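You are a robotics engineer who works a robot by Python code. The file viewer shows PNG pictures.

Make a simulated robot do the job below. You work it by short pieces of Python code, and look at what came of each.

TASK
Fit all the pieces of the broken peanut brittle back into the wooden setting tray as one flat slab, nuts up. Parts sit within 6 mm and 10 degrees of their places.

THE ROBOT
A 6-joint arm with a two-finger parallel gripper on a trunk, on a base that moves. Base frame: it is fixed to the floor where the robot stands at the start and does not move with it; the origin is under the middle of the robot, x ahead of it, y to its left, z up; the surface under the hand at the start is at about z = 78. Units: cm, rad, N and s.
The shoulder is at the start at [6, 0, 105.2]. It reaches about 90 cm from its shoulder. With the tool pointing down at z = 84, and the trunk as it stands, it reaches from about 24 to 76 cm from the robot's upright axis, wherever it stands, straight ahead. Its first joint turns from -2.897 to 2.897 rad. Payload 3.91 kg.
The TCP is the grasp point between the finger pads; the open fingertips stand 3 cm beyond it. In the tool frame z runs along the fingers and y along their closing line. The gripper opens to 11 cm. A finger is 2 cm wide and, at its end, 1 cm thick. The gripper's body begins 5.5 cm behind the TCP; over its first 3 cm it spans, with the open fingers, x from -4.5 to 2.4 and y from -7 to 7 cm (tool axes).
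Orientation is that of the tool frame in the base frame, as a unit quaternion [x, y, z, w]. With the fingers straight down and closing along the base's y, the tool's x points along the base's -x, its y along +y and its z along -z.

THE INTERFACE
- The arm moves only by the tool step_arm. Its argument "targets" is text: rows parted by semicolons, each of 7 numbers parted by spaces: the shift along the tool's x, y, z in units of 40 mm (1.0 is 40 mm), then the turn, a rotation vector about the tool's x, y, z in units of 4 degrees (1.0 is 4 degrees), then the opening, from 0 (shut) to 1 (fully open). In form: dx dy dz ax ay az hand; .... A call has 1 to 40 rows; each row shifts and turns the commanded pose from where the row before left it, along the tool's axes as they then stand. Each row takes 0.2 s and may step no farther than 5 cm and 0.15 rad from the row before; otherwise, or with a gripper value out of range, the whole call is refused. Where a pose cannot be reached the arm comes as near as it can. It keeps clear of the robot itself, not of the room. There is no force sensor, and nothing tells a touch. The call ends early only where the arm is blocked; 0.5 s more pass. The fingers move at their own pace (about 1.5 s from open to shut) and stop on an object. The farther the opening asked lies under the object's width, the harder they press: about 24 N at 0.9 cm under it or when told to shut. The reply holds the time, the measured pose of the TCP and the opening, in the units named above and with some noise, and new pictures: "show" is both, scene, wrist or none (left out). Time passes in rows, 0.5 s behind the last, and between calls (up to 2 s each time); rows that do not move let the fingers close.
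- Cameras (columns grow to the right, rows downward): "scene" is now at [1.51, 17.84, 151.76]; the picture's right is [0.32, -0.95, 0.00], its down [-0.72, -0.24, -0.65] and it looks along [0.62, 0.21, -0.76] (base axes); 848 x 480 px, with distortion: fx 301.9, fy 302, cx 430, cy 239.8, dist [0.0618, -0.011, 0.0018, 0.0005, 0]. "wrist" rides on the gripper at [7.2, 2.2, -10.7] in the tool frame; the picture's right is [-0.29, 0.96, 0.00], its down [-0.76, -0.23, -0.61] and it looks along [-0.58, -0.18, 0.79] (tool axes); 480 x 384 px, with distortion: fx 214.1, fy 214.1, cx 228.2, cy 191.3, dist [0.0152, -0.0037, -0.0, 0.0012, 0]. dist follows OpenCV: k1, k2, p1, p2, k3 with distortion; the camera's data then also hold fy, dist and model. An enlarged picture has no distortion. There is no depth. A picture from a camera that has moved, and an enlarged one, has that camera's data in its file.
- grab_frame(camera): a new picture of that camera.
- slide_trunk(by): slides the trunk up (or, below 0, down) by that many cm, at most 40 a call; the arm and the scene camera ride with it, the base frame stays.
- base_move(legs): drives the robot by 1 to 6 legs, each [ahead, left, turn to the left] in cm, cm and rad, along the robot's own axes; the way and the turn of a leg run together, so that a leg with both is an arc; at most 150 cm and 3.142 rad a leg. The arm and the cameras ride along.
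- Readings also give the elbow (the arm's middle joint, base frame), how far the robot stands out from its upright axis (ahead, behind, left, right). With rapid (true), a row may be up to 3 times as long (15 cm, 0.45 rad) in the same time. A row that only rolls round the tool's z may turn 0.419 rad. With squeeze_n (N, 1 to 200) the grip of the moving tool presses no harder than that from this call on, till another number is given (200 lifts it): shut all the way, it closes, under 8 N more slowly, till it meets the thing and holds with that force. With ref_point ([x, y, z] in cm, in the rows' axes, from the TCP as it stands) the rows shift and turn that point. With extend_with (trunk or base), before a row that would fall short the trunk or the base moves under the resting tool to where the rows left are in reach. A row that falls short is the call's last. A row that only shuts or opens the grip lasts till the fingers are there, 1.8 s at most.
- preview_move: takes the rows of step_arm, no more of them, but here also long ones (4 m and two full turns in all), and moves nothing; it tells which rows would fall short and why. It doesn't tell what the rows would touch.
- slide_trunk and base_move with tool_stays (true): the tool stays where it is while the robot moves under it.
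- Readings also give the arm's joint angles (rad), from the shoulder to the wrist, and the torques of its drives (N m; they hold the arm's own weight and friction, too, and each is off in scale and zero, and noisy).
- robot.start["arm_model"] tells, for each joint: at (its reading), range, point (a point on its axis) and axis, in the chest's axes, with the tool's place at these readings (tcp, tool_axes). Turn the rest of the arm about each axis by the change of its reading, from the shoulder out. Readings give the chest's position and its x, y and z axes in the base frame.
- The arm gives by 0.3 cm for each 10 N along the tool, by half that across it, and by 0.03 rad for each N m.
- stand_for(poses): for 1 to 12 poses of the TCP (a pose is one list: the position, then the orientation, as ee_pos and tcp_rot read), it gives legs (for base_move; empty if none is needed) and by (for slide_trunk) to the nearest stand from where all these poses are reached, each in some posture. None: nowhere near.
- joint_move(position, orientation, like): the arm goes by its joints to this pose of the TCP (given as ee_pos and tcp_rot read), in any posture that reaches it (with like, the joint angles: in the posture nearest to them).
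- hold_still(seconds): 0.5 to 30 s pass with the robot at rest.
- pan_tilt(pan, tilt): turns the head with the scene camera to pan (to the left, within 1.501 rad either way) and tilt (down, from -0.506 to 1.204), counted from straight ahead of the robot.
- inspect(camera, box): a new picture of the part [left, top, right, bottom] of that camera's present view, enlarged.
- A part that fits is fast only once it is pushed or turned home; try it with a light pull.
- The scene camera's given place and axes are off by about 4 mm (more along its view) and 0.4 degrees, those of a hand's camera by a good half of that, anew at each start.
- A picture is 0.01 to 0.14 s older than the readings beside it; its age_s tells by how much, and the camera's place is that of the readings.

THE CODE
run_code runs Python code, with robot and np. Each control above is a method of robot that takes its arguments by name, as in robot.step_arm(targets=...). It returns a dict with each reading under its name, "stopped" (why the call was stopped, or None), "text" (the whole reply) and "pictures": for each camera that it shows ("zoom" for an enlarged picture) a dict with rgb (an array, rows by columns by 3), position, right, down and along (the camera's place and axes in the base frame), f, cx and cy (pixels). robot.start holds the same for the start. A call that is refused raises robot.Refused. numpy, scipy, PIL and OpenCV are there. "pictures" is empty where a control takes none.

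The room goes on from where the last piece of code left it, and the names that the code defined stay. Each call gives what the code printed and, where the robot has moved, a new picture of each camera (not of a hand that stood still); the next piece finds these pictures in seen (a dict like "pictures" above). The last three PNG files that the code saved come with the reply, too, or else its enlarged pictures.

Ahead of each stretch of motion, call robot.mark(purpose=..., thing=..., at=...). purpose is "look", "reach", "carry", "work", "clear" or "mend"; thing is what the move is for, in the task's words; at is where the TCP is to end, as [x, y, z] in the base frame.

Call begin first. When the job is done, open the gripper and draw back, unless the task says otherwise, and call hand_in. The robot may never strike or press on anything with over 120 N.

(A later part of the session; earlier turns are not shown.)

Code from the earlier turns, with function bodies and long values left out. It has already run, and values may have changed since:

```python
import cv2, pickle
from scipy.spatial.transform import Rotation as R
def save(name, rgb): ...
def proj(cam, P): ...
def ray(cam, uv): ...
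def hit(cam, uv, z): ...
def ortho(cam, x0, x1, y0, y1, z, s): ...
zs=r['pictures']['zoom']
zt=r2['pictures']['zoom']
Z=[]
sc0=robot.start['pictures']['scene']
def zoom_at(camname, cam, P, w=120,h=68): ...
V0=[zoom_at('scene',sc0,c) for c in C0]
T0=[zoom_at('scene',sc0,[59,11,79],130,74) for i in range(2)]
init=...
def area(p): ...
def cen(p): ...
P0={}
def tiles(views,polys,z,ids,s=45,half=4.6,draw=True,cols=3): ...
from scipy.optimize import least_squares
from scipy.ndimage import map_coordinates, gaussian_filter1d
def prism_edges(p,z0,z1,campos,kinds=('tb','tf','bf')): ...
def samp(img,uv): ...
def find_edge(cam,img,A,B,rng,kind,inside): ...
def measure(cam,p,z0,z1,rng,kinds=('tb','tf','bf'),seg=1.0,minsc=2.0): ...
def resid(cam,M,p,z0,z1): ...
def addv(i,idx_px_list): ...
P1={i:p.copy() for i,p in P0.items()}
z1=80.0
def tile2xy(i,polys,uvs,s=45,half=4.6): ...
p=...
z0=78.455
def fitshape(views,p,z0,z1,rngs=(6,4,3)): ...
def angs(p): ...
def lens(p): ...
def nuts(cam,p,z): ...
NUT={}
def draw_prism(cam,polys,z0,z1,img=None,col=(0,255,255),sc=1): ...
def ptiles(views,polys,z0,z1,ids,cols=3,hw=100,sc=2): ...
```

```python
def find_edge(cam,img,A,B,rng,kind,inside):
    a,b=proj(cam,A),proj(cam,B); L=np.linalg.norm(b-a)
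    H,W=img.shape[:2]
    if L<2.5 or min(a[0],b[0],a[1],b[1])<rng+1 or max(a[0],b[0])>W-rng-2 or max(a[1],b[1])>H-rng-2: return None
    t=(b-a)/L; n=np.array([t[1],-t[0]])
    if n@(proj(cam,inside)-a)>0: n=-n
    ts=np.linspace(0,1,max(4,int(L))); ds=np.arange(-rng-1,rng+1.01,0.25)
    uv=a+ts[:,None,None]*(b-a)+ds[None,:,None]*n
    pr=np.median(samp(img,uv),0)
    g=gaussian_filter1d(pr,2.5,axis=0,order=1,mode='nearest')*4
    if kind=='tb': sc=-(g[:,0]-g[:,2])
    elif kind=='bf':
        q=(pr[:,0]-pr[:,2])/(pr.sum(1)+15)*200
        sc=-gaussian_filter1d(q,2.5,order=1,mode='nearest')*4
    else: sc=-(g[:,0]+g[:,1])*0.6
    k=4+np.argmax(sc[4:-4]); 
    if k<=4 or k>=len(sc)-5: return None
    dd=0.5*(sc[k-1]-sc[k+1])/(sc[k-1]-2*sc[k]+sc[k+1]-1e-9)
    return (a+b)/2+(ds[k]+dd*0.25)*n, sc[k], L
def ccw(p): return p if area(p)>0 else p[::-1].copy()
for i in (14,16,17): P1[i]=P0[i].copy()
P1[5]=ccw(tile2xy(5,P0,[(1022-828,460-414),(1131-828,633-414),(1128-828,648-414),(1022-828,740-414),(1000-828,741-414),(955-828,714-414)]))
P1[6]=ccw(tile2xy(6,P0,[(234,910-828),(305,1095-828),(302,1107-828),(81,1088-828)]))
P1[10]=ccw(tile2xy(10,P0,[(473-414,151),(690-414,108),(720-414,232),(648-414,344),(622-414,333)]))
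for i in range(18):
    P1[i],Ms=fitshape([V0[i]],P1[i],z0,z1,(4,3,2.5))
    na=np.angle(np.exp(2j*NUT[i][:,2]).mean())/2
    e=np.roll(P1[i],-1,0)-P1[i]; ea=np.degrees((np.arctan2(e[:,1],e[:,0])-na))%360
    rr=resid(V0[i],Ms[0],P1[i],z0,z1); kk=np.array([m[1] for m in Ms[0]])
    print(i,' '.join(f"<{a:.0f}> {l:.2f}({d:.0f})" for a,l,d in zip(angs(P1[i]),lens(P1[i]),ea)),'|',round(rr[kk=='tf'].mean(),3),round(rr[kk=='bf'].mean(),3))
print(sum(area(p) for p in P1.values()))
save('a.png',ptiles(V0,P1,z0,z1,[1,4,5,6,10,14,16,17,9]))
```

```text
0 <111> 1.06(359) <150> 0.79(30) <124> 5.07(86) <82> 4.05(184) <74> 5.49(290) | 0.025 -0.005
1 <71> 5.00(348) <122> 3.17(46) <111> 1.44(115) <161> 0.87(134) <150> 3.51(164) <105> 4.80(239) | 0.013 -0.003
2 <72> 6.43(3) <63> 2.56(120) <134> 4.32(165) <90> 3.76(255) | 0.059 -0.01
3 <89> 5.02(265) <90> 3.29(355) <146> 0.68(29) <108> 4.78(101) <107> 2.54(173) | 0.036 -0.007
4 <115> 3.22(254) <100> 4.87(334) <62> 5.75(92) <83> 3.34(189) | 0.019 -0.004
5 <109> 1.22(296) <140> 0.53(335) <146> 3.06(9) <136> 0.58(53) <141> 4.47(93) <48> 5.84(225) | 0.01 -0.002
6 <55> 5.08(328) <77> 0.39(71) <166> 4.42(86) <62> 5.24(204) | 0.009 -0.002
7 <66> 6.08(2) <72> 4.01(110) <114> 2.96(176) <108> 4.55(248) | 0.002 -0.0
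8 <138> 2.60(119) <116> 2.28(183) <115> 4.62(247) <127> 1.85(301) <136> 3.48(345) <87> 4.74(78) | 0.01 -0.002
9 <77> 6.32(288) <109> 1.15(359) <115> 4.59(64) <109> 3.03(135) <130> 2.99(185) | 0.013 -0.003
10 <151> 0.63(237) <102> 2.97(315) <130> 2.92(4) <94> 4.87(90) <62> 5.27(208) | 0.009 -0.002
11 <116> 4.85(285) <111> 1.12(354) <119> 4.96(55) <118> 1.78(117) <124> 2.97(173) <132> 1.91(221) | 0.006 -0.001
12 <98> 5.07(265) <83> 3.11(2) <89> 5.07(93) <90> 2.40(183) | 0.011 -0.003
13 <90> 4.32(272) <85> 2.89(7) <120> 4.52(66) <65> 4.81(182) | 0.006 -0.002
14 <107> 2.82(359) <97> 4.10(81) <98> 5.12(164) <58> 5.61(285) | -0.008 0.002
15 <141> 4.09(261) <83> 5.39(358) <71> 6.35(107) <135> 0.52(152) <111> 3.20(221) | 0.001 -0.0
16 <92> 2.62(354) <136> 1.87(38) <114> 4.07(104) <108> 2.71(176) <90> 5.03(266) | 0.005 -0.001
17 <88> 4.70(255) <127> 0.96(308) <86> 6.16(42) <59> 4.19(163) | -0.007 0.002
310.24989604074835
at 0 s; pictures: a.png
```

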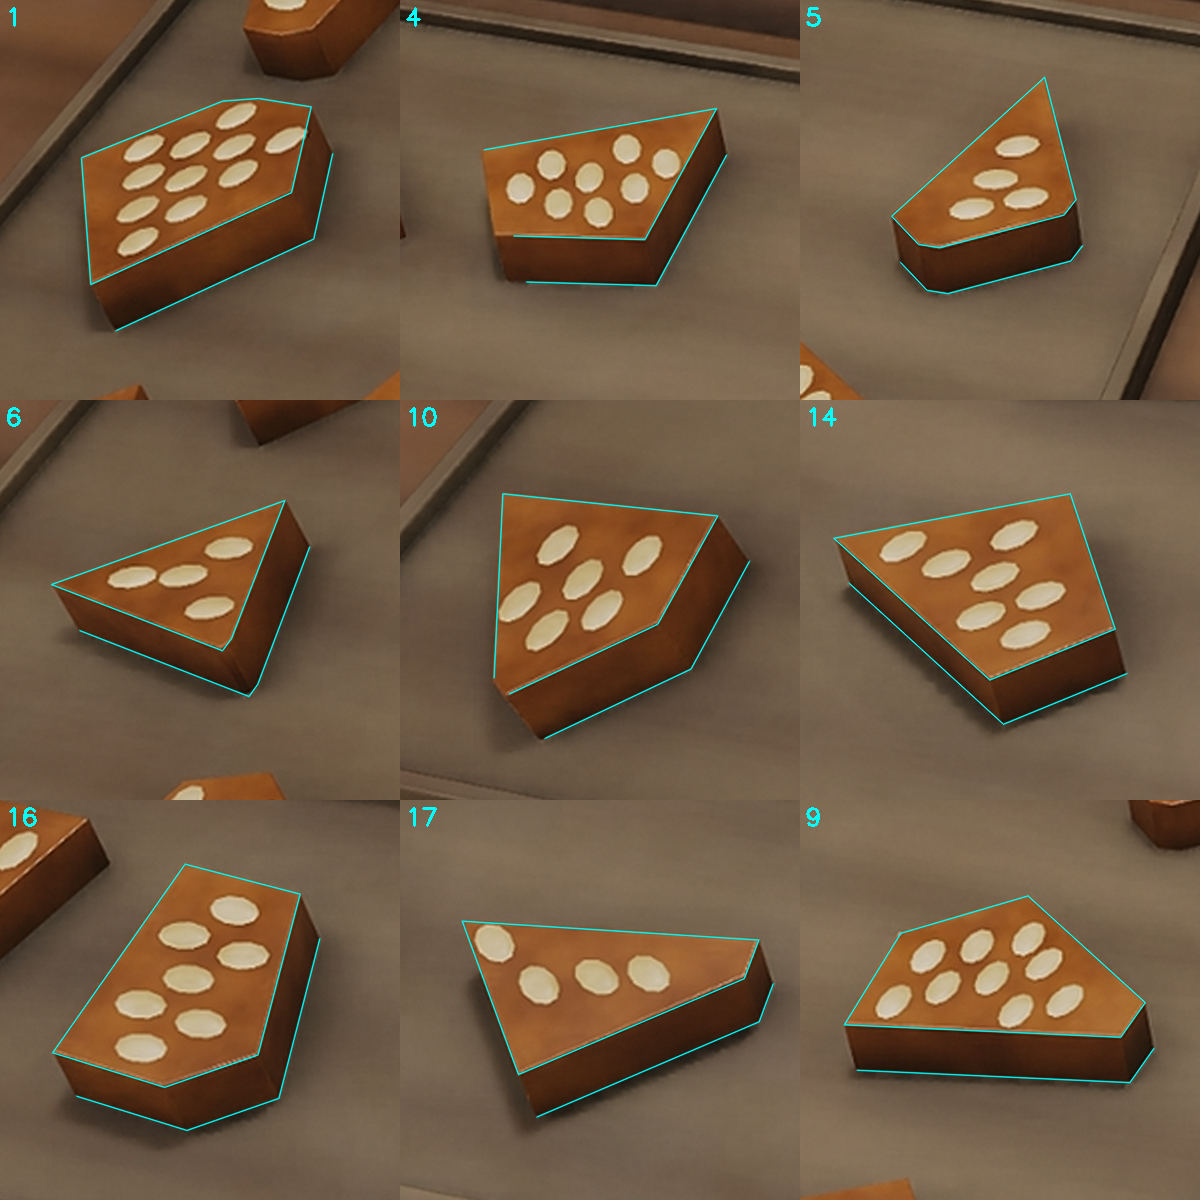

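```python
def rot2(a): return np.array([[np.cos(a),-np.sin(a)],[np.sin(a),np.cos(a)]])
def normals(p):
    e=np.roll(p,-1,0)-p; e/=np.linalg.norm(e,axis=1)[:,None]; return np.stack([e[:,1],-e[:,0]],1)
def offset(p,d):
    n=normals(p); m=np.roll(n,1,0); return p+d*(n+m)/(1+(n*m).sum(1))[:,None]
def sep(p,q):
    # separating distance (negative: overlap)
    n=normals(p); a=((q[None]-p[:,None])*n[:,None]).sum(-1).min(1).max()
    n=normals(q); b=((p[None]-q[:,None])*n[:,None]).sum(-1).min(1).max()
    return max(a,b)
NA={i:np.angle(np.exp(2j*NUT[i][:,2]).mean())/2 for i in range(18)}
S={i:(P1[i]-cen(P1[i]))@rot2(-NA[i]).T for i in range(18)}
g=0.06
SO={i:offset(S[i],g) for i in S}
def place(i,pose,SS): return SS[i]@rot2(pose[2]).T+pose[:2]
def cands(pl):
    out=[]
    polys={i:place(i,pl[i],SO) for i in pl}
    Ea=np.concatenate([polys[i] for i in pl]); Eb=np.concatenate([np.roll(polys[i],-1,0) for i in pl]); EL=np.linalg.norm(Ea-Eb,axis=1)
    for j in range(18):
        if j in pl: continue
        q=SO[j]; Lq=lens(q)
        for k in range(len(q)):
            if Lq[k]<1.6: continue
            for m in np.nonzero(abs(EL-Lq[k])<0.35)[0]:
                d1=Ea[m]-Eb[m]; d2=q[(k+1)%len(q)]-q[k]
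                th=np.arctan2(d1[1],d1[0])-np.arctan2(d2[1],d2[0])
                if abs(np.sin(th))>np.sin(np.radians(20)): continue
                t=(Ea[m]+Eb[m])/2-rot2(th)@((q[k]+q[(k+1)%len(q)])/2)
                pose=np.r_[t,th]; w=place(j,pose,SO)
                if min(sep(w,polys[i]) for i in pl)<-0.25: continue
                wb=np.roll(w,-1,0)
                D=np.maximum(np.linalg.norm(w[:,None]-Eb[None],axis=-1),np.linalg.norm(wb[:,None]-Ea[None],axis=-1)).min(1)
                sc=np.sum(np.exp(-(D/0.3)**2)*(1+0.1*Lq))
                out.append((sc,j,pose))
    return sorted(out,key=lambda c:-c[0])
beam=[(0,{8:np.array([0,0,0.])})]
for step in range(17):
    nb=[];seen_=set()
    for sc,pl in beam:
        for c in cands(pl)[:6]:
            p2=dict(pl); p2[c[1]]=c[2]
            key=tuple(sorted((i,round(v[0]/1.5),round(v[1]/1.5)) for i,v in p2.items()))
            if key in seen_: continue
            seen_.add(key); nb.append((sc+c[0],p2))
    if not nb: break
    beam=sorted(nb,key=lambda b:-b[0])[:12]
print([round(b[0],1) for b in beam],len(beam[0][1]))
pl=beam[0][1]
def drawpolys(polys,s=40,extra=None,pad=2):
    A=np.concatenate(list(polys.values())); x1,y1=A.max(0)+pad; x0,y0=A.min(0)-pad
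    o=np.full((int((x1-x0)*s),int((y1-y0)*s),3),255,np.uint8)
    f=lambda p: np.round(np.stack([(y1-p[...,1])*s,(x1-p[...,0])*s],-1)*16).astype(np.int32)
    for i,p in polys.items():
        cv2.fillPoly(o,[f(p)],(230,170,100),cv2.LINE_AA,4); cv2.polylines(o,[f(p)],True,(0,0,0),1,cv2.LINE_AA,4)
        c=f(cen(p))//16; cv2.putText(o,str(i),(int(c[0])-12,int(c[1])+8),cv2.FONT_HERSHEY_SIMPLEX,0.8,(0,0,160),2)
    for p,col in (extra or []): cv2.polylines(o,[f(np.asarray(p))],True,col,1,cv2.LINE_AA,4)
    return o
save('a.png',drawpolys({i:place(i,pl[i],S) for i in pl}))
```

```text
[np.float64(41.7), np.float64(40.5), np.float64(40.4), np.float64(40.4), np.float64(40.2), np.float64(40.1), np.float64(40.1), np.float64(40.1), np.float64(40.0), np.float64(40.0), np.float64(39.4), np.float64(39.4)] 18
at 0 s; pictures: a.png
```

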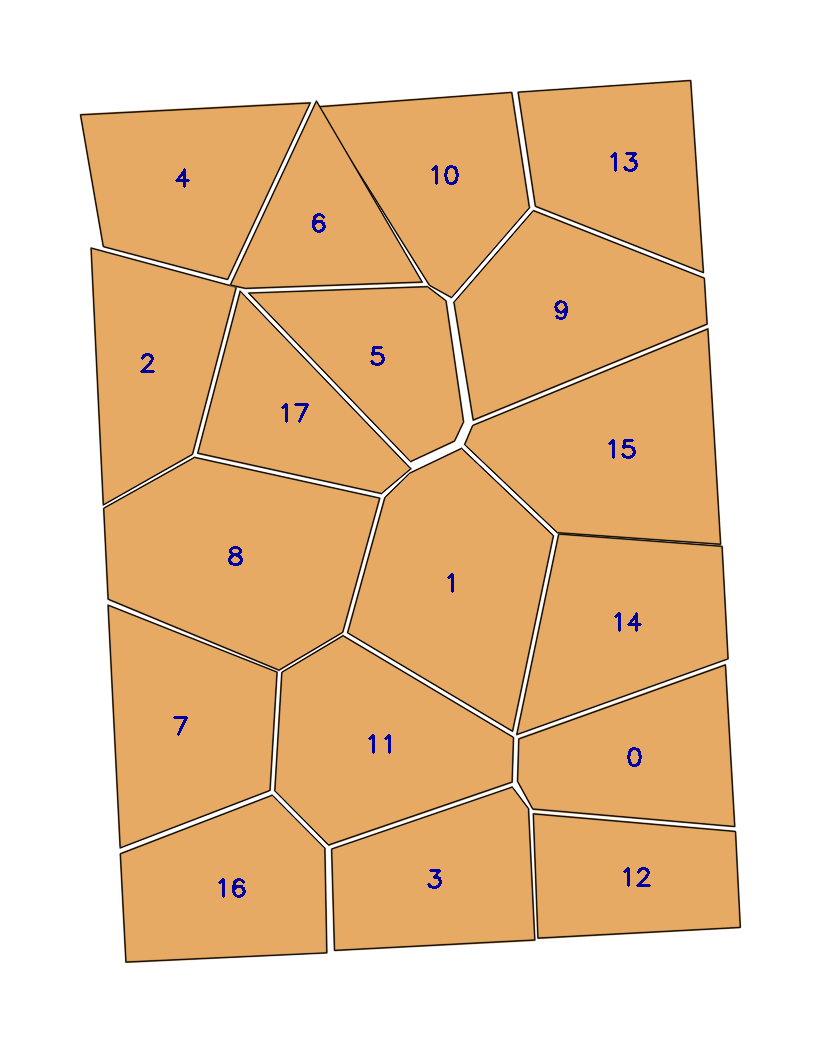

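```python
wr0=robot.start['pictures']['wrist']
W0=[robot.inspect(camera='wrist',box=b)['pictures']['zoom'] for b in ([225,45,385,173],[228,95,308,159],[240,125,320,189],[300,42,380,106])]
F0=[robot.inspect(camera='wrist',box=b)['pictures']['zoom'] for b in ([100,150,190,222],[290,105,380,177])]
G0=robot.inspect(camera='scene',box=[550,160,710,260])['pictures']['zoom']
print([(w['f'],w['rgb'].shape) for w in W0+F0])
save('a.png',np.vstack([np.hstack([W0[0]['rgb'],W0[1]['rgb']]),np.hstack([W0[2]['rgb'],W0[3]['rgb']])]) if len({w['rgb'].shape for w in W0})==1 else W0[0]['rgb'])
def hcat(L):
    H=max(a.shape[0] for a in L); return np.hstack([np.pad(a,((0,H-a.shape[0]),(0,0),(0,0))) for a in L])
def vcat(L):
    W=max(a.shape[1] for a in L); return np.vstack([np.pad(a,((0,0),(0,W-a.shape[1]),(0,0))) for a in L])
save('a.png',vcat([hcat([W0[0]['rgb'],W0[1]['rgb']]),hcat([W0[2]['rgb'],W0[3]['rgb']])]))
save('b.png',hcat([f['rgb'] for f in F0])); save('c.png',G0['rgb'])
```

```text
[(646.2, (384, 480, 3)), (1287.3, (384, 480, 3)), (1285.6, (384, 480, 3)), (1292.3, (384, 480, 3)), (1142.6, (384, 480, 3)), (1145.2, (384, 480, 3))]
at 0 s; pictures: a.png, b.png, c.png
```

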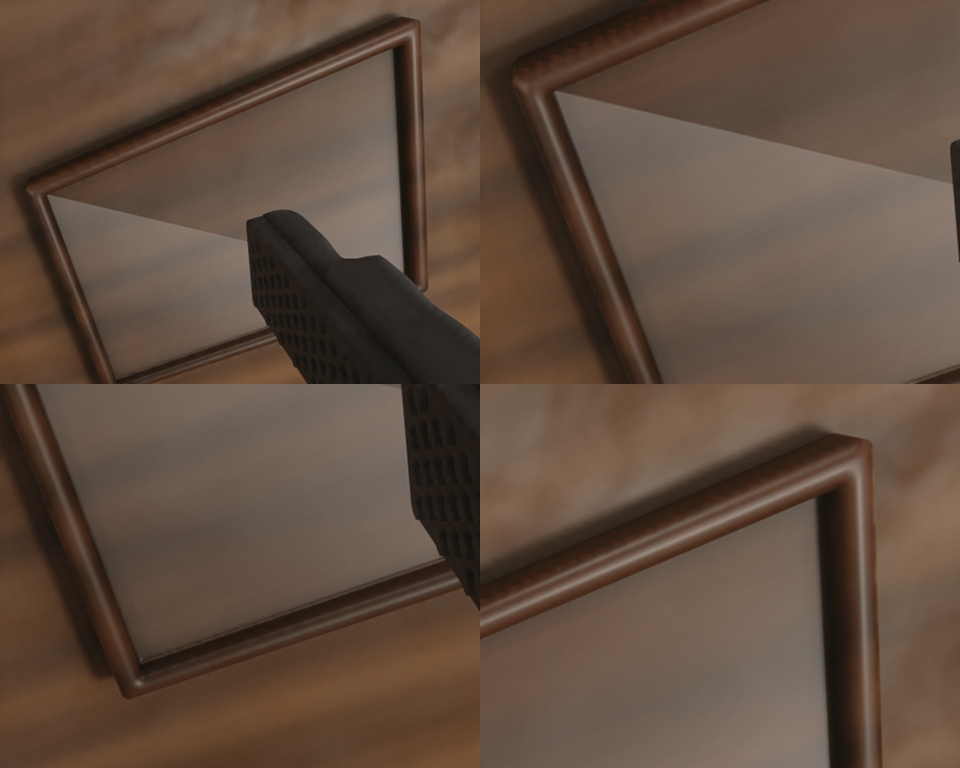

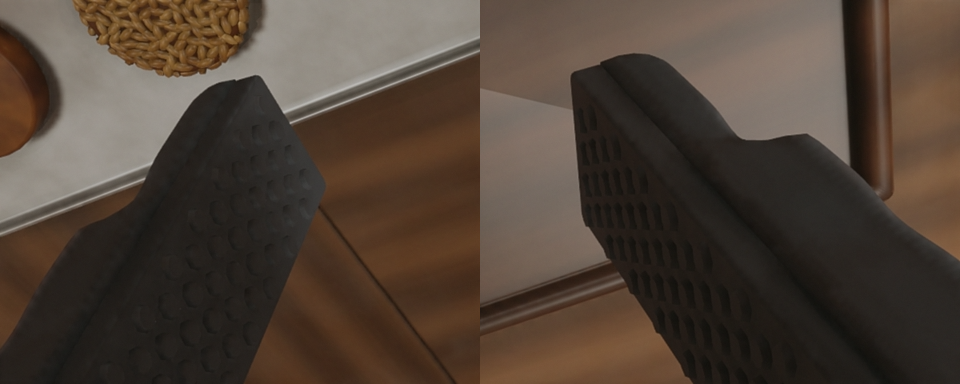

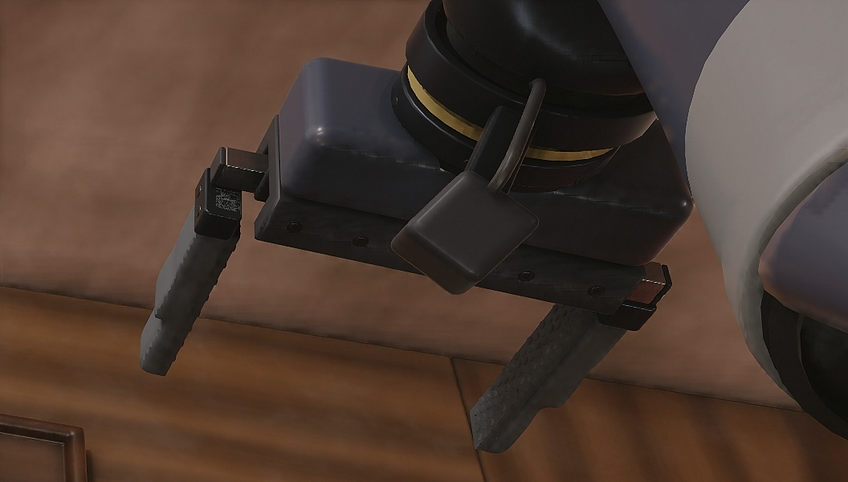

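```python
def tool_of(rd): return np.array(rd['ee_pos'],float), R.from_quat(rd['tcp_rot']).as_matrix()
p_,R_=tool_of(robot.start)
def in_tool(cam,p_,R_):
    c=dict(cam); c['position']=R_.T@(cam['position']-p_)
    for k in ('right','down','along'): c[k]=R_.T@cam[k]
    return c
for cam,uv,y in ((F0[0],[[258,75],[326,186]],-5.49),(F0[1],[[91,72],[104,225]],5.49)):
    c=in_tool(cam,p_,R_); d=ray(c,uv); print(c['position'], c['position']+d*((y-c['position'][1])/d[:,1])[:,None])
def tri(cams,uvs):
    A=np.zeros((3,3)); b=np.zeros(3)
    for c,uv in zip(cams,uvs):
        d=ray(c,uv); d/=np.linalg.norm(d); M=np.eye(3)-np.outer(d,d); A+=M; b+=M@c['position']
    X=np.linalg.solve(A,b)
    return X,[np.round(proj(c,X)-uv,1) for c,uv in zip(cams,uvs)]
print(tri([Z[4],W0[2]],[(639,163),(141,661-384)]))
print(tri([Z[4],W0[2]],[(647,149),(131,681-384)]))
print(tri([Z[4],W0[3]],[(171,329),(858-480,470-384)]))
print(tri([Z[4],W0[1]],[(667,425),(536-480,90)]))
print(tri([Z[4],W0[3]],[(157,358),(832-480,434-384)]))
save('a.png',cv2.resize(np.clip(Z[4]['rgb'][40:470,130:720]*1.8,0,255).astype(np.uint8),None,fx=2,fy=2,interpolation=cv2.INTER_CUBIC))
```

```text
[  7.02   2.06 -10.57] [[ 1.34230378 -5.49        2.52283012]
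 [-0.54890519 -5.49        2.5426094 ]]
[  7.02   2.06 -10.57] [[ 1.15789674  5.49        3.08191959]
 [-0.89515308  5.49        3.04245854]]
(array([69.90421765,  0.72221252, 76.4312214 ]), [array([0.6, 1. ]), array([0.8, 0.6])])
(array([71.09837914,  0.23026774, 76.15847246]), [array([2.3, 3.7]), array([4. , 2.6])])
(array([50.26591385, 21.48972323, 79.04530888]), [array([0.5, 0.9]), array([0.9, 0.7])])
(array([53.02545407, -1.39965076, 78.03998799]), [array([3.6, 3. ]), array([5.4, 1.3])])
(array([49.65429125, 21.75164713, 77.07003511]), [array([1.7, 3.5]), array([4.9, 3. ])])
at 0 s; pictures: a.png
```

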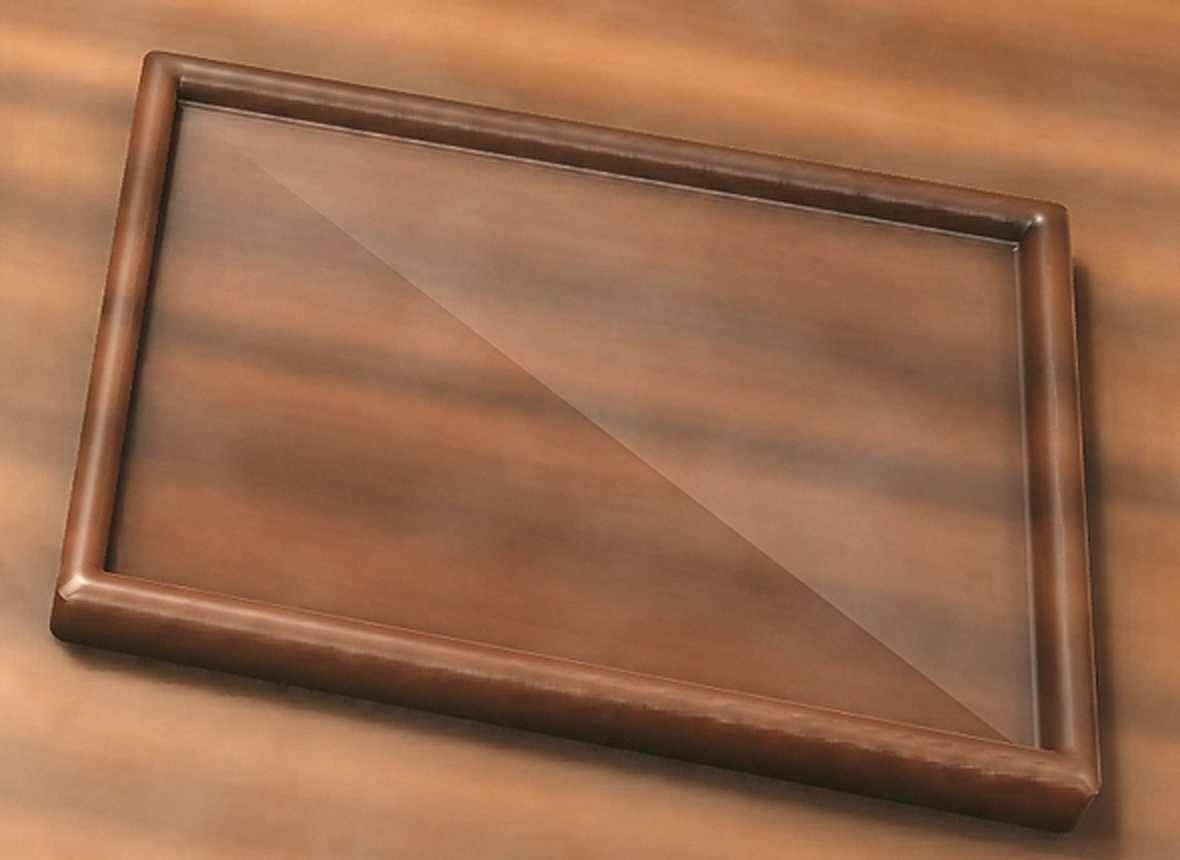

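```python
for k in range(5):
    g_=robot.grab_frame(camera='wrist'); c=g_['pictures']['wrist']
    print({a:b for a,b in g_.items() if a not in('pictures','text')},c['position'],c['along'],c['right'])
print(g_['text'])
dn=[0,1,0,0]
for ps in ([[66,3,82.5],[53,2,82.5],[68,68,82.5]],[[66,3,82.5],[65,83,82.5]],[[67.5,93.8,82.5],[53.5,16,82.5]],[[67.5,93.8,82.5],[66,3,82.5]]):
    o=robot.stand_for(poses=[p+dn for p in ps]); print(o['text'])
save('a.png',robot.inspect(camera='scene',box=[300,250,700,480])['pictures']['zoom']['rgb'])
```

```text
{'stopped': None, 'taken': ''} [ 39.63   0.53 122.57] [ 0.5817 -0.1755 -0.7943] [ 2.884e-01  9.575e-01 -2.000e-04]
{'stopped': None, 'taken': ''} [ 39.63   0.53 122.57] [ 0.5817 -0.1755 -0.7943] [ 2.884e-01  9.575e-01 -2.000e-04]
{'stopped': None, 'taken': ''} [ 39.63   0.53 122.57] [ 0.5817 -0.1755 -0.7943] [ 2.884e-01  9.575e-01 -2.000e-04]
{'stopped': None, 'taken': ''} [ 39.63   0.53 122.57] [ 0.5817 -0.1755 -0.7943] [ 2.884e-01  9.575e-01 -2.000e-04]
{'stopped': None, 'taken': ''} [ 39.63   0.53 122.57] [ 0.5817 -0.1755 -0.7943] [ 2.884e-01  9.575e-01 -2.000e-04]
taken
legs: None
by: None
legs: None
by: None
legs: None
by: None
legs: None
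by: None
at 0 s; pictures: scene, wrist, a.png
```

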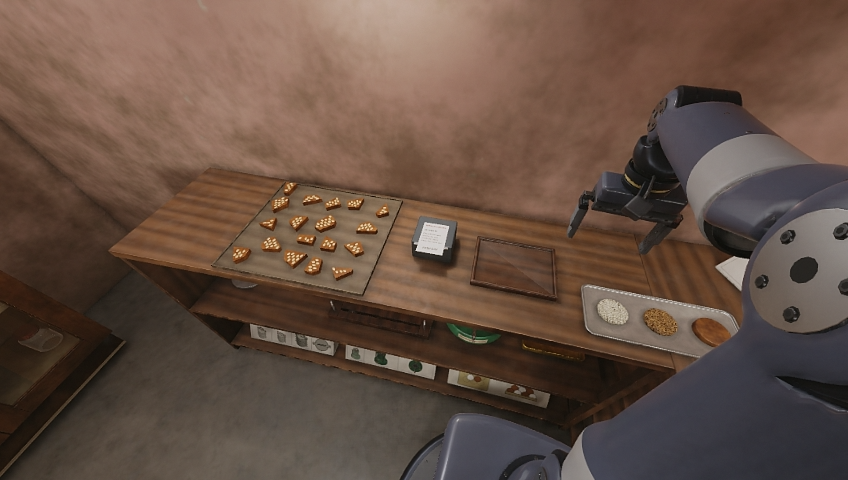

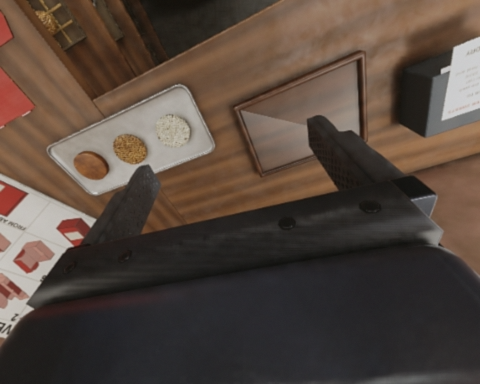

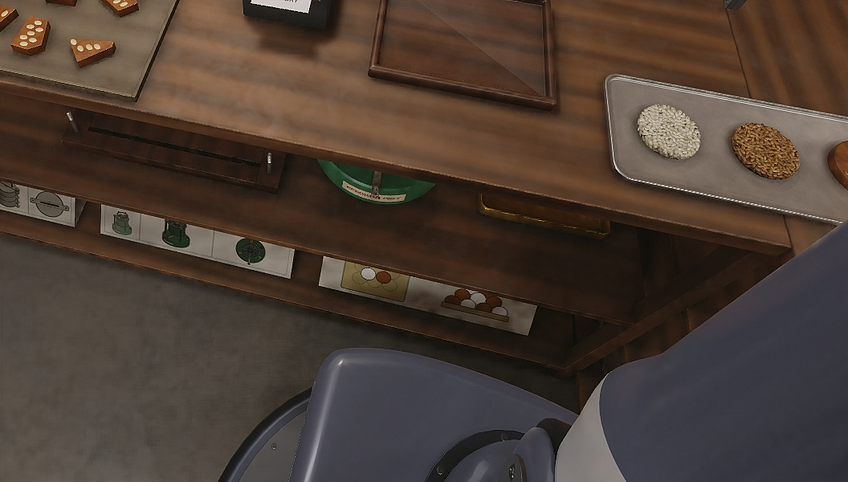

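```python
ze=robot.inspect(camera='scene',box=[300,250,700,480])['pictures']['zoom']
E=hit(ze,[[0,73],[300,137],[600,203],[790,246]],78); print(E, np.polyfit(E[:,1],E[:,0],1))
E2=hit(zs,[[0,327],[640,466]],78); print(E2)
print('low shelf',hit(ze,[[0,230],[568,369]],10),hit(ze,[[0,230],[568,369]],0))
for z in (82,84,86,88): print(z,np.round(hit(zt,[[112,168],[146,64],[296,86],[278,196]],z)[:,:2],1).tolist())
print(hit(zt,[[115,228],[272,252]],78))
def rows_txt(rows): return '; '.join(' '.join(f'{v:.5f}' for v in r_) for r_ in rows)
def prev_to(P):
    d=R_.T@(np.array(P)-p_)/4
    return robot.preview_move(targets=rows_txt([list(d)+[0,0,0,1]]))['text']
for P in ([74,0,82.3],[75,0,82.3],[76,0,82.3],[77,0,82.3],[54,50,82.3],[55,-50,82.3],[30,10,82.3]): print(P,prev_to(P))
for ps in ([[66,3,82.5],[53,2,82.5]],[[66,3,82.5],[50,58,82.5]],[[66,3,82.5],[58,72,82.5]],[[55,15,82.5],[60,80,82.5]],[[67.5,93.8,82.5]]):
    o=robot.stand_for(poses=[p+dn for p in ps]); print(ps,o['text'].replace('\n',' '))
```

```text
[[ 34.18805464  67.96024966  78.        ]
 [ 37.98741289  27.70542093  78.        ]
 [ 41.04996403  -7.34560844  78.        ]
 [ 42.64442562 -27.20762367  78.        ]] [-0.08906547 40.32821626]
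[[ 29.12374581 102.97485505  78.        ]
 [ 34.60726715  44.4670402   78.        ]]
low shelf [[ 30.4129549   91.16888181  10.        ]
 [ 42.14882994 -25.4570592   10.        ]] [[ 32.45182023  96.34163025   0.        ]
 [ 45.01556455 -28.51131      0.        ]]
82 [[55.7, 41.9], [66.9, 43.2], [68.3, 31.0], [57.0, 29.3]]
84 [[54.1, 41.2], [65.0, 42.5], [66.4, 30.7], [55.4, 29.0]]
86 [[52.6, 40.5], [63.1, 41.7], [64.5, 30.3], [53.9, 28.7]]
88 [[51.0, 39.8], [61.2, 41.0], [62.6, 29.9], [52.3, 28.4]]
[[53.2553169  40.91669324 78.        ]
 [54.88471665 28.96595981 78.        ]]
[74, 0, 82.3] every row is in reach
[75, 0, 82.3] every row is in reach
[76, 0, 82.3] every row is in reach
[77, 0, 82.3] would fall short: row 1 (row 1: joint 3 at its end (1 is at the shoulder); short by 1.3 cm and 0.0 rad; no clear posture reaches the last pose from here; it does with the base 10.0 cm ahead and 0.0 to the left; it does with the tool turned by [0.367, -0.367, 0.0] rad about the base axes; with extend_with the robot looks for a place from which the rows are in reach)
[54, 50, 82.3] every row is in reach
[55, -50, 82.3] every row is in reach
[30, 10, 82.3] every row is in reach
[[66, 3, 82.5], [53, 2, 82.5]] legs: [[7.5, 0.0, 0.0]] by: 0.0
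[[66, 3, 82.5], [50, 58, 82.5]] legs: [[7.5, 15.0, 0.0]] by: 0.0
[[66, 3, 82.5], [58, 72, 82.5]] legs: None by: None
[[55, 15, 82.5], [60, 80, 82.5]] legs: [[0.0, 45.0, 0.0]] by: 0.0
[[67.5, 93.8, 82.5]] legs: [[0.0, 82.5, 0.0]] by: 0.0
at 0 s; pictures: scene, wrist, 047_zoom.png
```

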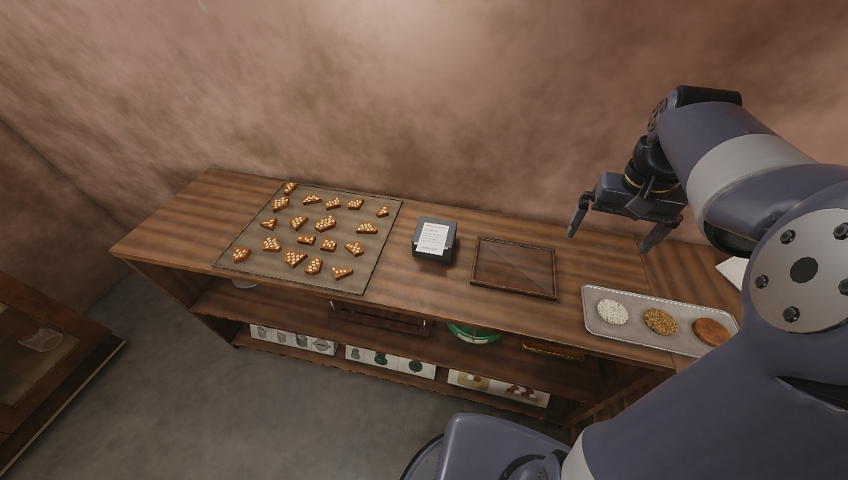

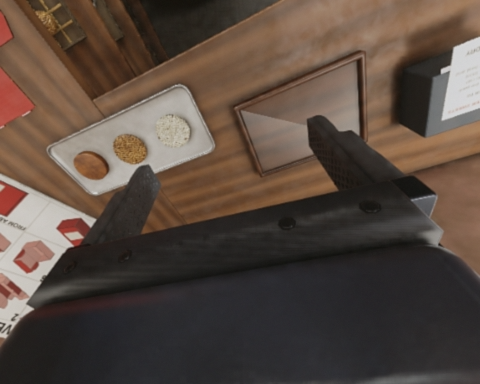

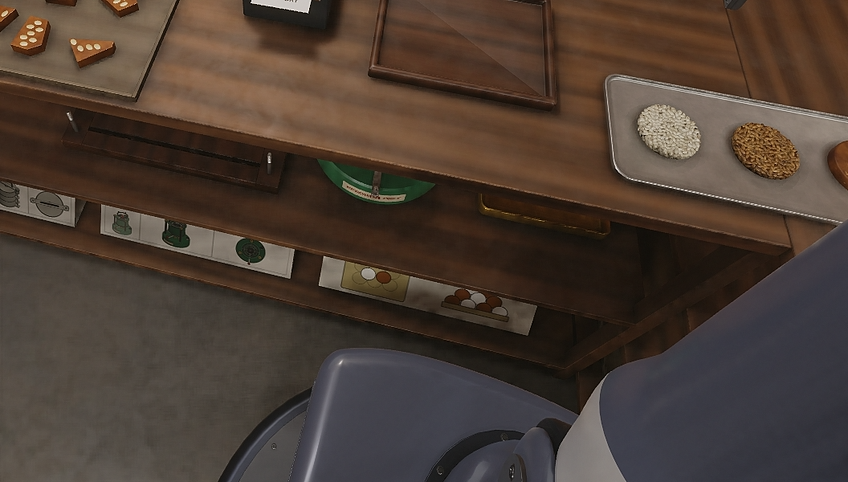

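```python
polys={i:place(i,pl[i],S) for i in pl}
PAIR=[];BORD=[]
used=set()
for i in polys:
    for j in polys:
        if j<=i: continue
        p,q=polys[i],polys[j]
        for k in range(len(p)):
            for m in range(len(q)):
                a,b=p[k],p[(k+1)%len(p)]; c,d=q[m],q[(m+1)%len(q)]
                if max(np.linalg.norm(a-d),np.linalg.norm(b-c))<0.55 and normals(p)[k]@normals(q)[m]<-0.85:
                    PAIR.append((i,k,j,m)); used|={(i,k),(j,m)}
for i in polys:
    for k in range(len(polys[i])):
        if (i,k) not in used:
            n=normals(polys[i])[k]; side=int(round(np.arctan2(n[1],n[0])/(np.pi/2)))%4
            print('free',i,k,round(lens(polys[i])[k],2),side,round(np.degrees(np.arctan2(n[1],n[0]))))
            if lens(polys[i])[k]>1: BORD.append((i,k,side))
SN=np.array([[1,0],[0,1],[-1,0],[0,-1.]])
def asm_res(x,S,gfix=None,skip=()):
    ps={i:place(i,x[3*i:3*i+3],S) for i in range(18)}; gap,Hx,Hy=x[54:57]; r_=[]
    if gfix is not None: r_.append((gap-gfix)*100)
    N={i:normals(ps[i]) for i in ps}
    for i,k,j,m in PAIR:
        p,q=ps[i],ps[j]; L=np.linalg.norm(p[k]-p[(k+1)%len(p)]); w=min(1,L/2)
        r_+=[w*((q[m]-p[k])@N[i][k]-gap),w*((q[(m+1)%len(q)]-p[k])@N[i][k]-gap)]
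    for i,k,sd in BORD:
        if (i,k) in skip: continue
        p=ps[i]; h=(Hx,Hy)[sd%2]
        r_+=[p[k]@SN[sd]-h,p[(k+1)%len(p)]@SN[sd]-h]
    return np.array(r_)
mid=np.concatenate(list(polys.values())); mid=(mid.max(0)+mid.min(0))/2
x0=np.r_[np.concatenate([np.r_[rot2(-0.055)@(pl[i][:2]-mid),pl[i][2]-0.055] for i in range(18)]),0.1,10.5,7.7]
skip=[(4,3)]
for gf in (None,0.05,0.1,0.15,0.2,0.25):
    s_=least_squares(asm_res,x0,args=(S,gf,skip),loss='soft_l1',f_scale=0.02); print(gf,s_.x[54:]*[1,2,2],s_.cost,np.std(s_.fun))
    if gf is None: XA=s_.x
save('a.png',drawpolys({i:place(i,XA[3*i:3*i+3],S) for i in range(18)}))
```

```text
free 8 1 2.28 1 93
free 2 0 6.43 1 93
free 7 0 6.08 1 93
free 15 1 5.39 3 -87
free 14 0 2.82 3 -87
free 16 3 2.71 1 93
free 16 4 5.03 2 -177
free 3 0 5.02 2 -177
free 0 3 4.05 3 -87
free 12 2 5.07 2 -177
free 12 3 2.4 3 -87
free 9 1 1.15 3 -86
free 10 3 4.87 0 4
free 13 0 4.32 0 4
free 13 3 4.81 3 -86
free 6 1 0.39 2 168
free 4 2 5.75 0 3
free 4 3 3.34 1 100
None [ 0.14696228 21.34655589 15.3945022 ] 0.003122512875754975 0.008478404968499154
0.05 [ 0.05000463 20.90621015 15.19066271] 0.005489270245400734 0.011342536352975597
0.1 [ 0.10000243 21.13357198 15.29582633] 0.0037013709728039653 0.009160212508544971
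0.15 [ 0.14999984 21.36030959 15.40089769] 0.0031249752502764973 0.00844492821676951
0.2 [ 0.19999724 21.5862241  15.50665615] 0.0038650501377763997 0.00953260453026334
0.25 [ 0.24999502 21.81145683 15.61339036] 0.0058223124623137095 0.011977570375919391
at 0 s; pictures: a.png
```

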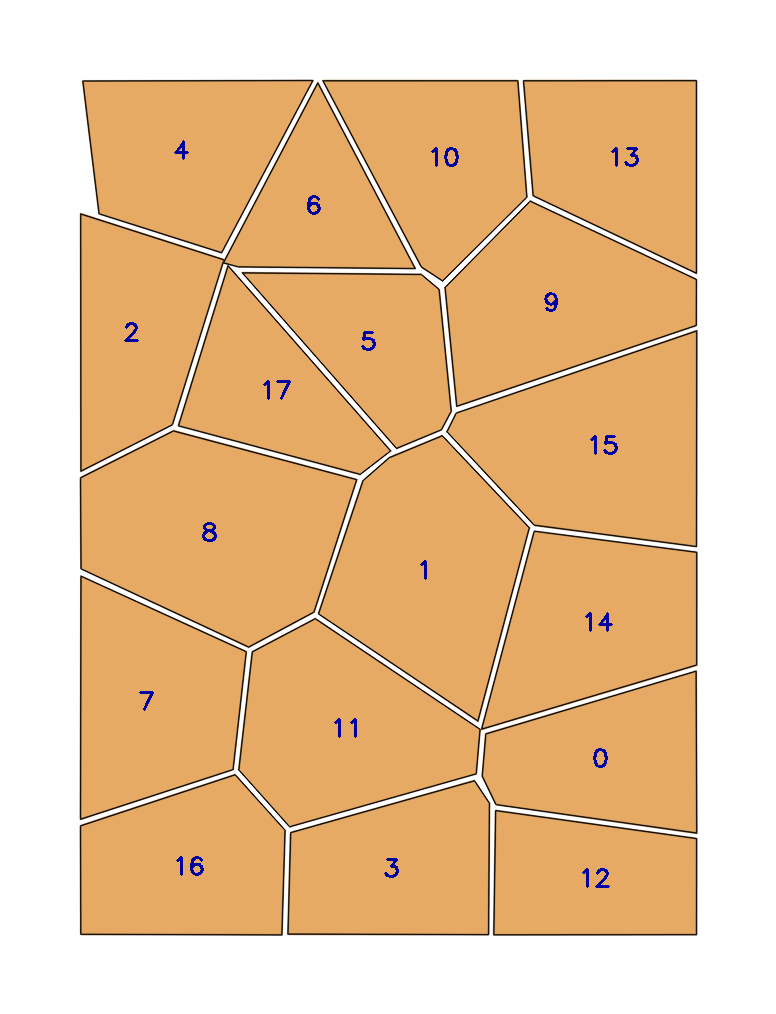

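```python
TC=np.array([59.5,11.0]); TA=np.radians(5.4)-np.pi/2
for i in range(18):
    t=TC+rot2(TA)@XA[3*i:3*i+2]; c=cen(P1[i])
    ys=np.arange(10,90,1.); sh=np.stack([12.5-0.094*ys,ys],1)
    ok=(np.linalg.norm(sh-t,axis=1)<68)&(np.linalg.norm(sh-c,axis=1)<68)
    dth=np.degrees((XA[3*i+2]+TA-NA[i]+np.pi)%(2*np.pi)-np.pi)
    print(i,np.round(c,1),np.round(t,1),'turn',round(dth),'stand y',(ys[ok].min(),ys[ok].max()) if ok.any() else None)
```

```text
0 [67.6 94.1] [53.5 16.7] turn 176 stand y (np.float64(65.0), np.float64(65.0))
1 [59.4 92.1] [58.3 12.5] turn -68 stand y (np.float64(48.0), np.float64(57.0))
2 [64.8 83.2] [66.2  7.2] turn 148 stand y None
3 [65.2 74.9] [58.5 20. ] turn -127 stand y (np.float64(37.0), np.float64(63.0))
4 [67.6 67.6] [65.4  2.6] turn -118 stand y (np.float64(33.0), np.float64(40.0))
5 [67.4 56.9] [60.3  6.9] turn -29 stand y (np.float64(20.0), np.float64(50.0))
6 [50.2 89.3] [62.   3.7] turn 163 stand y (np.float64(35.0), np.float64(45.0))
7 [53.8 81.3] [65.  16.4] turn 101 stand y (np.float64(30.0), np.float64(52.0))
8 [56.1 72.2] [63.8 12. ] turn -158 stand y (np.float64(22.0), np.float64(50.0))
9 [58.4 58.6] [55.8  5.5] turn -81 stand y (np.float64(10.0), np.float64(53.0))
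10 [37.2 89.3] [59.   2.2] turn -96 stand y (np.float64(28.0), np.float64(47.0))
11 [43.  83.1] [60.1 16.6] turn -84 stand y (np.float64(24.0), np.float64(59.0))
12 [48.1 74.3] [53.6 19.8] turn 82 stand y (np.float64(18.0), np.float64(68.0))
13 [48.4 66.7] [54.6  1.8] turn 87 stand y (np.float64(10.0), np.float64(51.0))
14 [49.7 58.2] [54.1 13.4] turn -42 stand y (np.float64(10.0), np.float64(62.0))
15 [40.8 73.8] [54.4  9. ] turn -70 stand y (np.float64(13.0), np.float64(57.0))
16 [40.1 66.3] [63.7 20.4] turn 4 stand y (np.float64(10.0), np.float64(58.0))
17 [40.5 57.9] [62.7  8.4] turn -147 stand y (np.float64(10.0), np.float64(48.0))
at 0 s; pictures: none, as the robot has not moved
```

```python
robot.mark(purpose='reach',thing='peanut brittle pieces',at=[49.5,36.5,112])
rd=robot.base_move(legs=[[2.8,38.0,0.0]])
print(rd['text'])
sc1=rd['pictures']['scene']
```

```text
time_s: 2.7
ee_pos: [49.31, 37.16, 112.08]
tcp_rot: [-0.001, 1.0, -0.001, 0.0]
finger_gap: 10.98
joint angles: [0.04, 0.302, 0.0, 1.426, 0.0, 1.414, -0.04]
joint torques: [-1.32, -10.91, 0.28, -6.54, -0.09, 0.11, -0.18]
elbow: [16.7, 37.98, 140.85]
trunk travel left (down, up): [-49.2, 9.8]
robot x, y, heading: [2.54, 38.68, 0.004]
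stands out: [51.2, 29.6, 29.6, 29.6]
chest position: [2.83, 38.5, 105.09]
chest axes: [[1.0, 0.0028, -0.0005], [-0.0028, 1.0, -0.0005], [0.0005, 0.0005, 1.0]]
head pan, tilt: [0.325, 0.862]
at 3 s; pictures: scene, wrist
```

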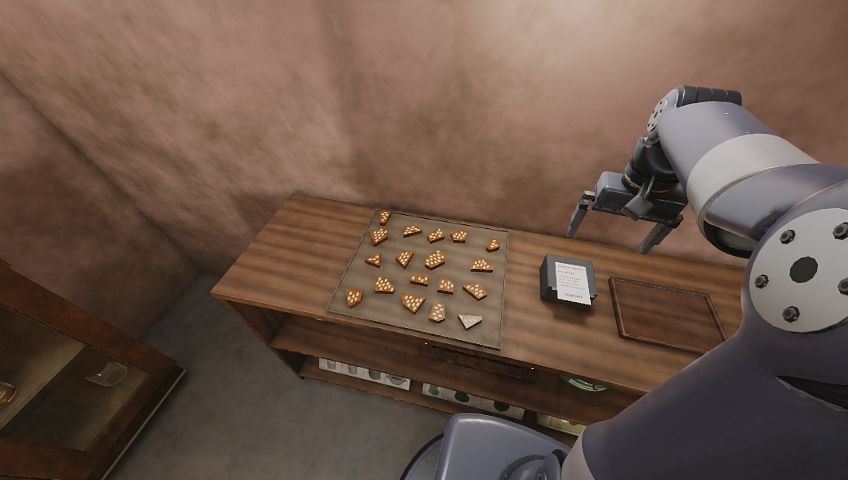

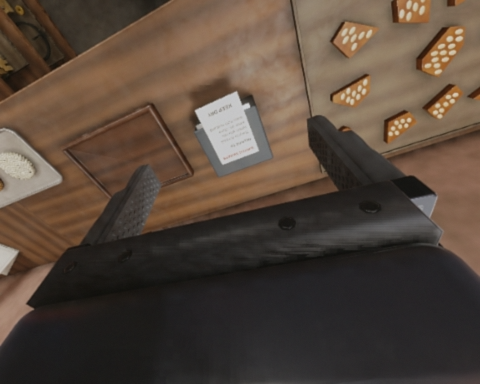

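```python
sc1=seen['scene']; wr1=seen['wrist']
for c in (sc0,sc1,rd['pictures']['scene'],wr0,wr1): print({k:v for k,v in c.items() if k in('position','along','right')})
C1=np.array([np.r_[cen(P1[i]),79.3] for i in range(18)])
V1=[zoom_at('scene',sc1,c) for c in C1]
T1=[zoom_at('scene',sc1,[59,11,79],140,84)]
WS1=[robot.inspect(camera='wrist',box=b)['pictures']['zoom'] for b in ([315,0,480,132],[320,15,400,79],[320,60,400,124],[380,0,460,64],[400,20,480,84],[380,80,470,152],[55,95,205,215])]
# nut correspondences
N1={i:nuts(V1[i],P1[i],80.05) for i in range(18)}
for i in range(18):
    if len(N1[i])==0: print(i,'none'); continue
    D=np.linalg.norm(NUT[i][:,None,:2]-N1[i][None,:,:2],axis=-1); j=D.argmin(1)
    d=(N1[i][j,:2]-NUT[i][:,:2]); print(i,len(NUT[i]),len(N1[i]),np.round(np.median(d,0),3),np.round(d.std(0),3))
save('a.png',ptiles(V1,P1,z0,z1,[0,1,2,4,5,6,10,14,17]))
save('b.png',hcat([T1[0]['rgb'],WS1[-1]['rgb']]))
```

```text
{'position': array([  1.51,  17.84, 151.76]), 'right': array([ 3.182e-01, -9.480e-01,  2.000e-04]), 'along': array([ 0.6169,  0.2068, -0.7594])}
{'position': array([  4.21,  56.37, 151.76]), 'right': array([ 3.208e-01, -9.471e-01,  3.000e-04]), 'along': array([ 0.6163,  0.2085, -0.7594])}
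{'position': array([  4.21,  56.37, 151.76]), 'right': array([ 3.208e-01, -9.471e-01,  3.000e-04]), 'along': array([ 0.6163,  0.2085, -0.7594])}
{'position': array([ 39.63,   0.53, 122.57]), 'right': array([ 2.884e-01,  9.575e-01, -2.000e-04]), 'along': array([ 0.5817, -0.1755, -0.7943])}
{'position': array([ 42.29,  39.32, 122.61]), 'right': array([ 2.881e-01,  9.576e-01, -5.000e-04]), 'along': array([ 0.5818, -0.1754, -0.7942])}
0 6 6 [-0.17   0.047] [0.007 0.011]
1 11 11 [-0.128  0.043] [0.007 0.012]
2 8 8 [-0.121  0.088] [0.006 0.008]
3 8 8 [-0.13   0.106] [0.002 0.008]
4 8 8 [-0.117  0.166] [0.003 0.005]
5 4 4 [-0.127  0.204] [0.001 0.002]
6 4 4 [-0.129  0.002] [0.007 0.004]
7 8 8 [-0.109  0.039] [0.007 0.003]
8 13 13 [-0.102  0.102] [0.003 0.01 ]
9 9 9 [-0.108  0.168] [0.005 0.007]
10 6 6 [-0.094 -0.054] [0.01  0.007]
11 11 11 [-0.091  0.007] [0.004 0.008]
12 4 4 [-0.091  0.052] [0.003 0.005]
13 6 6 [-0.089  0.084] [0.003 0.004]
14 7 7 [-0.102  0.134] [0.003 0.005]
15 10 10 [-0.101  0.023] [0.002 0.008]
16 7 7 [-0.101  0.071] [0.003 0.006]
17 4 2 [-0.187 -0.099] [0.345 0.715]
at 3 s; pictures: a.png, b.png
```

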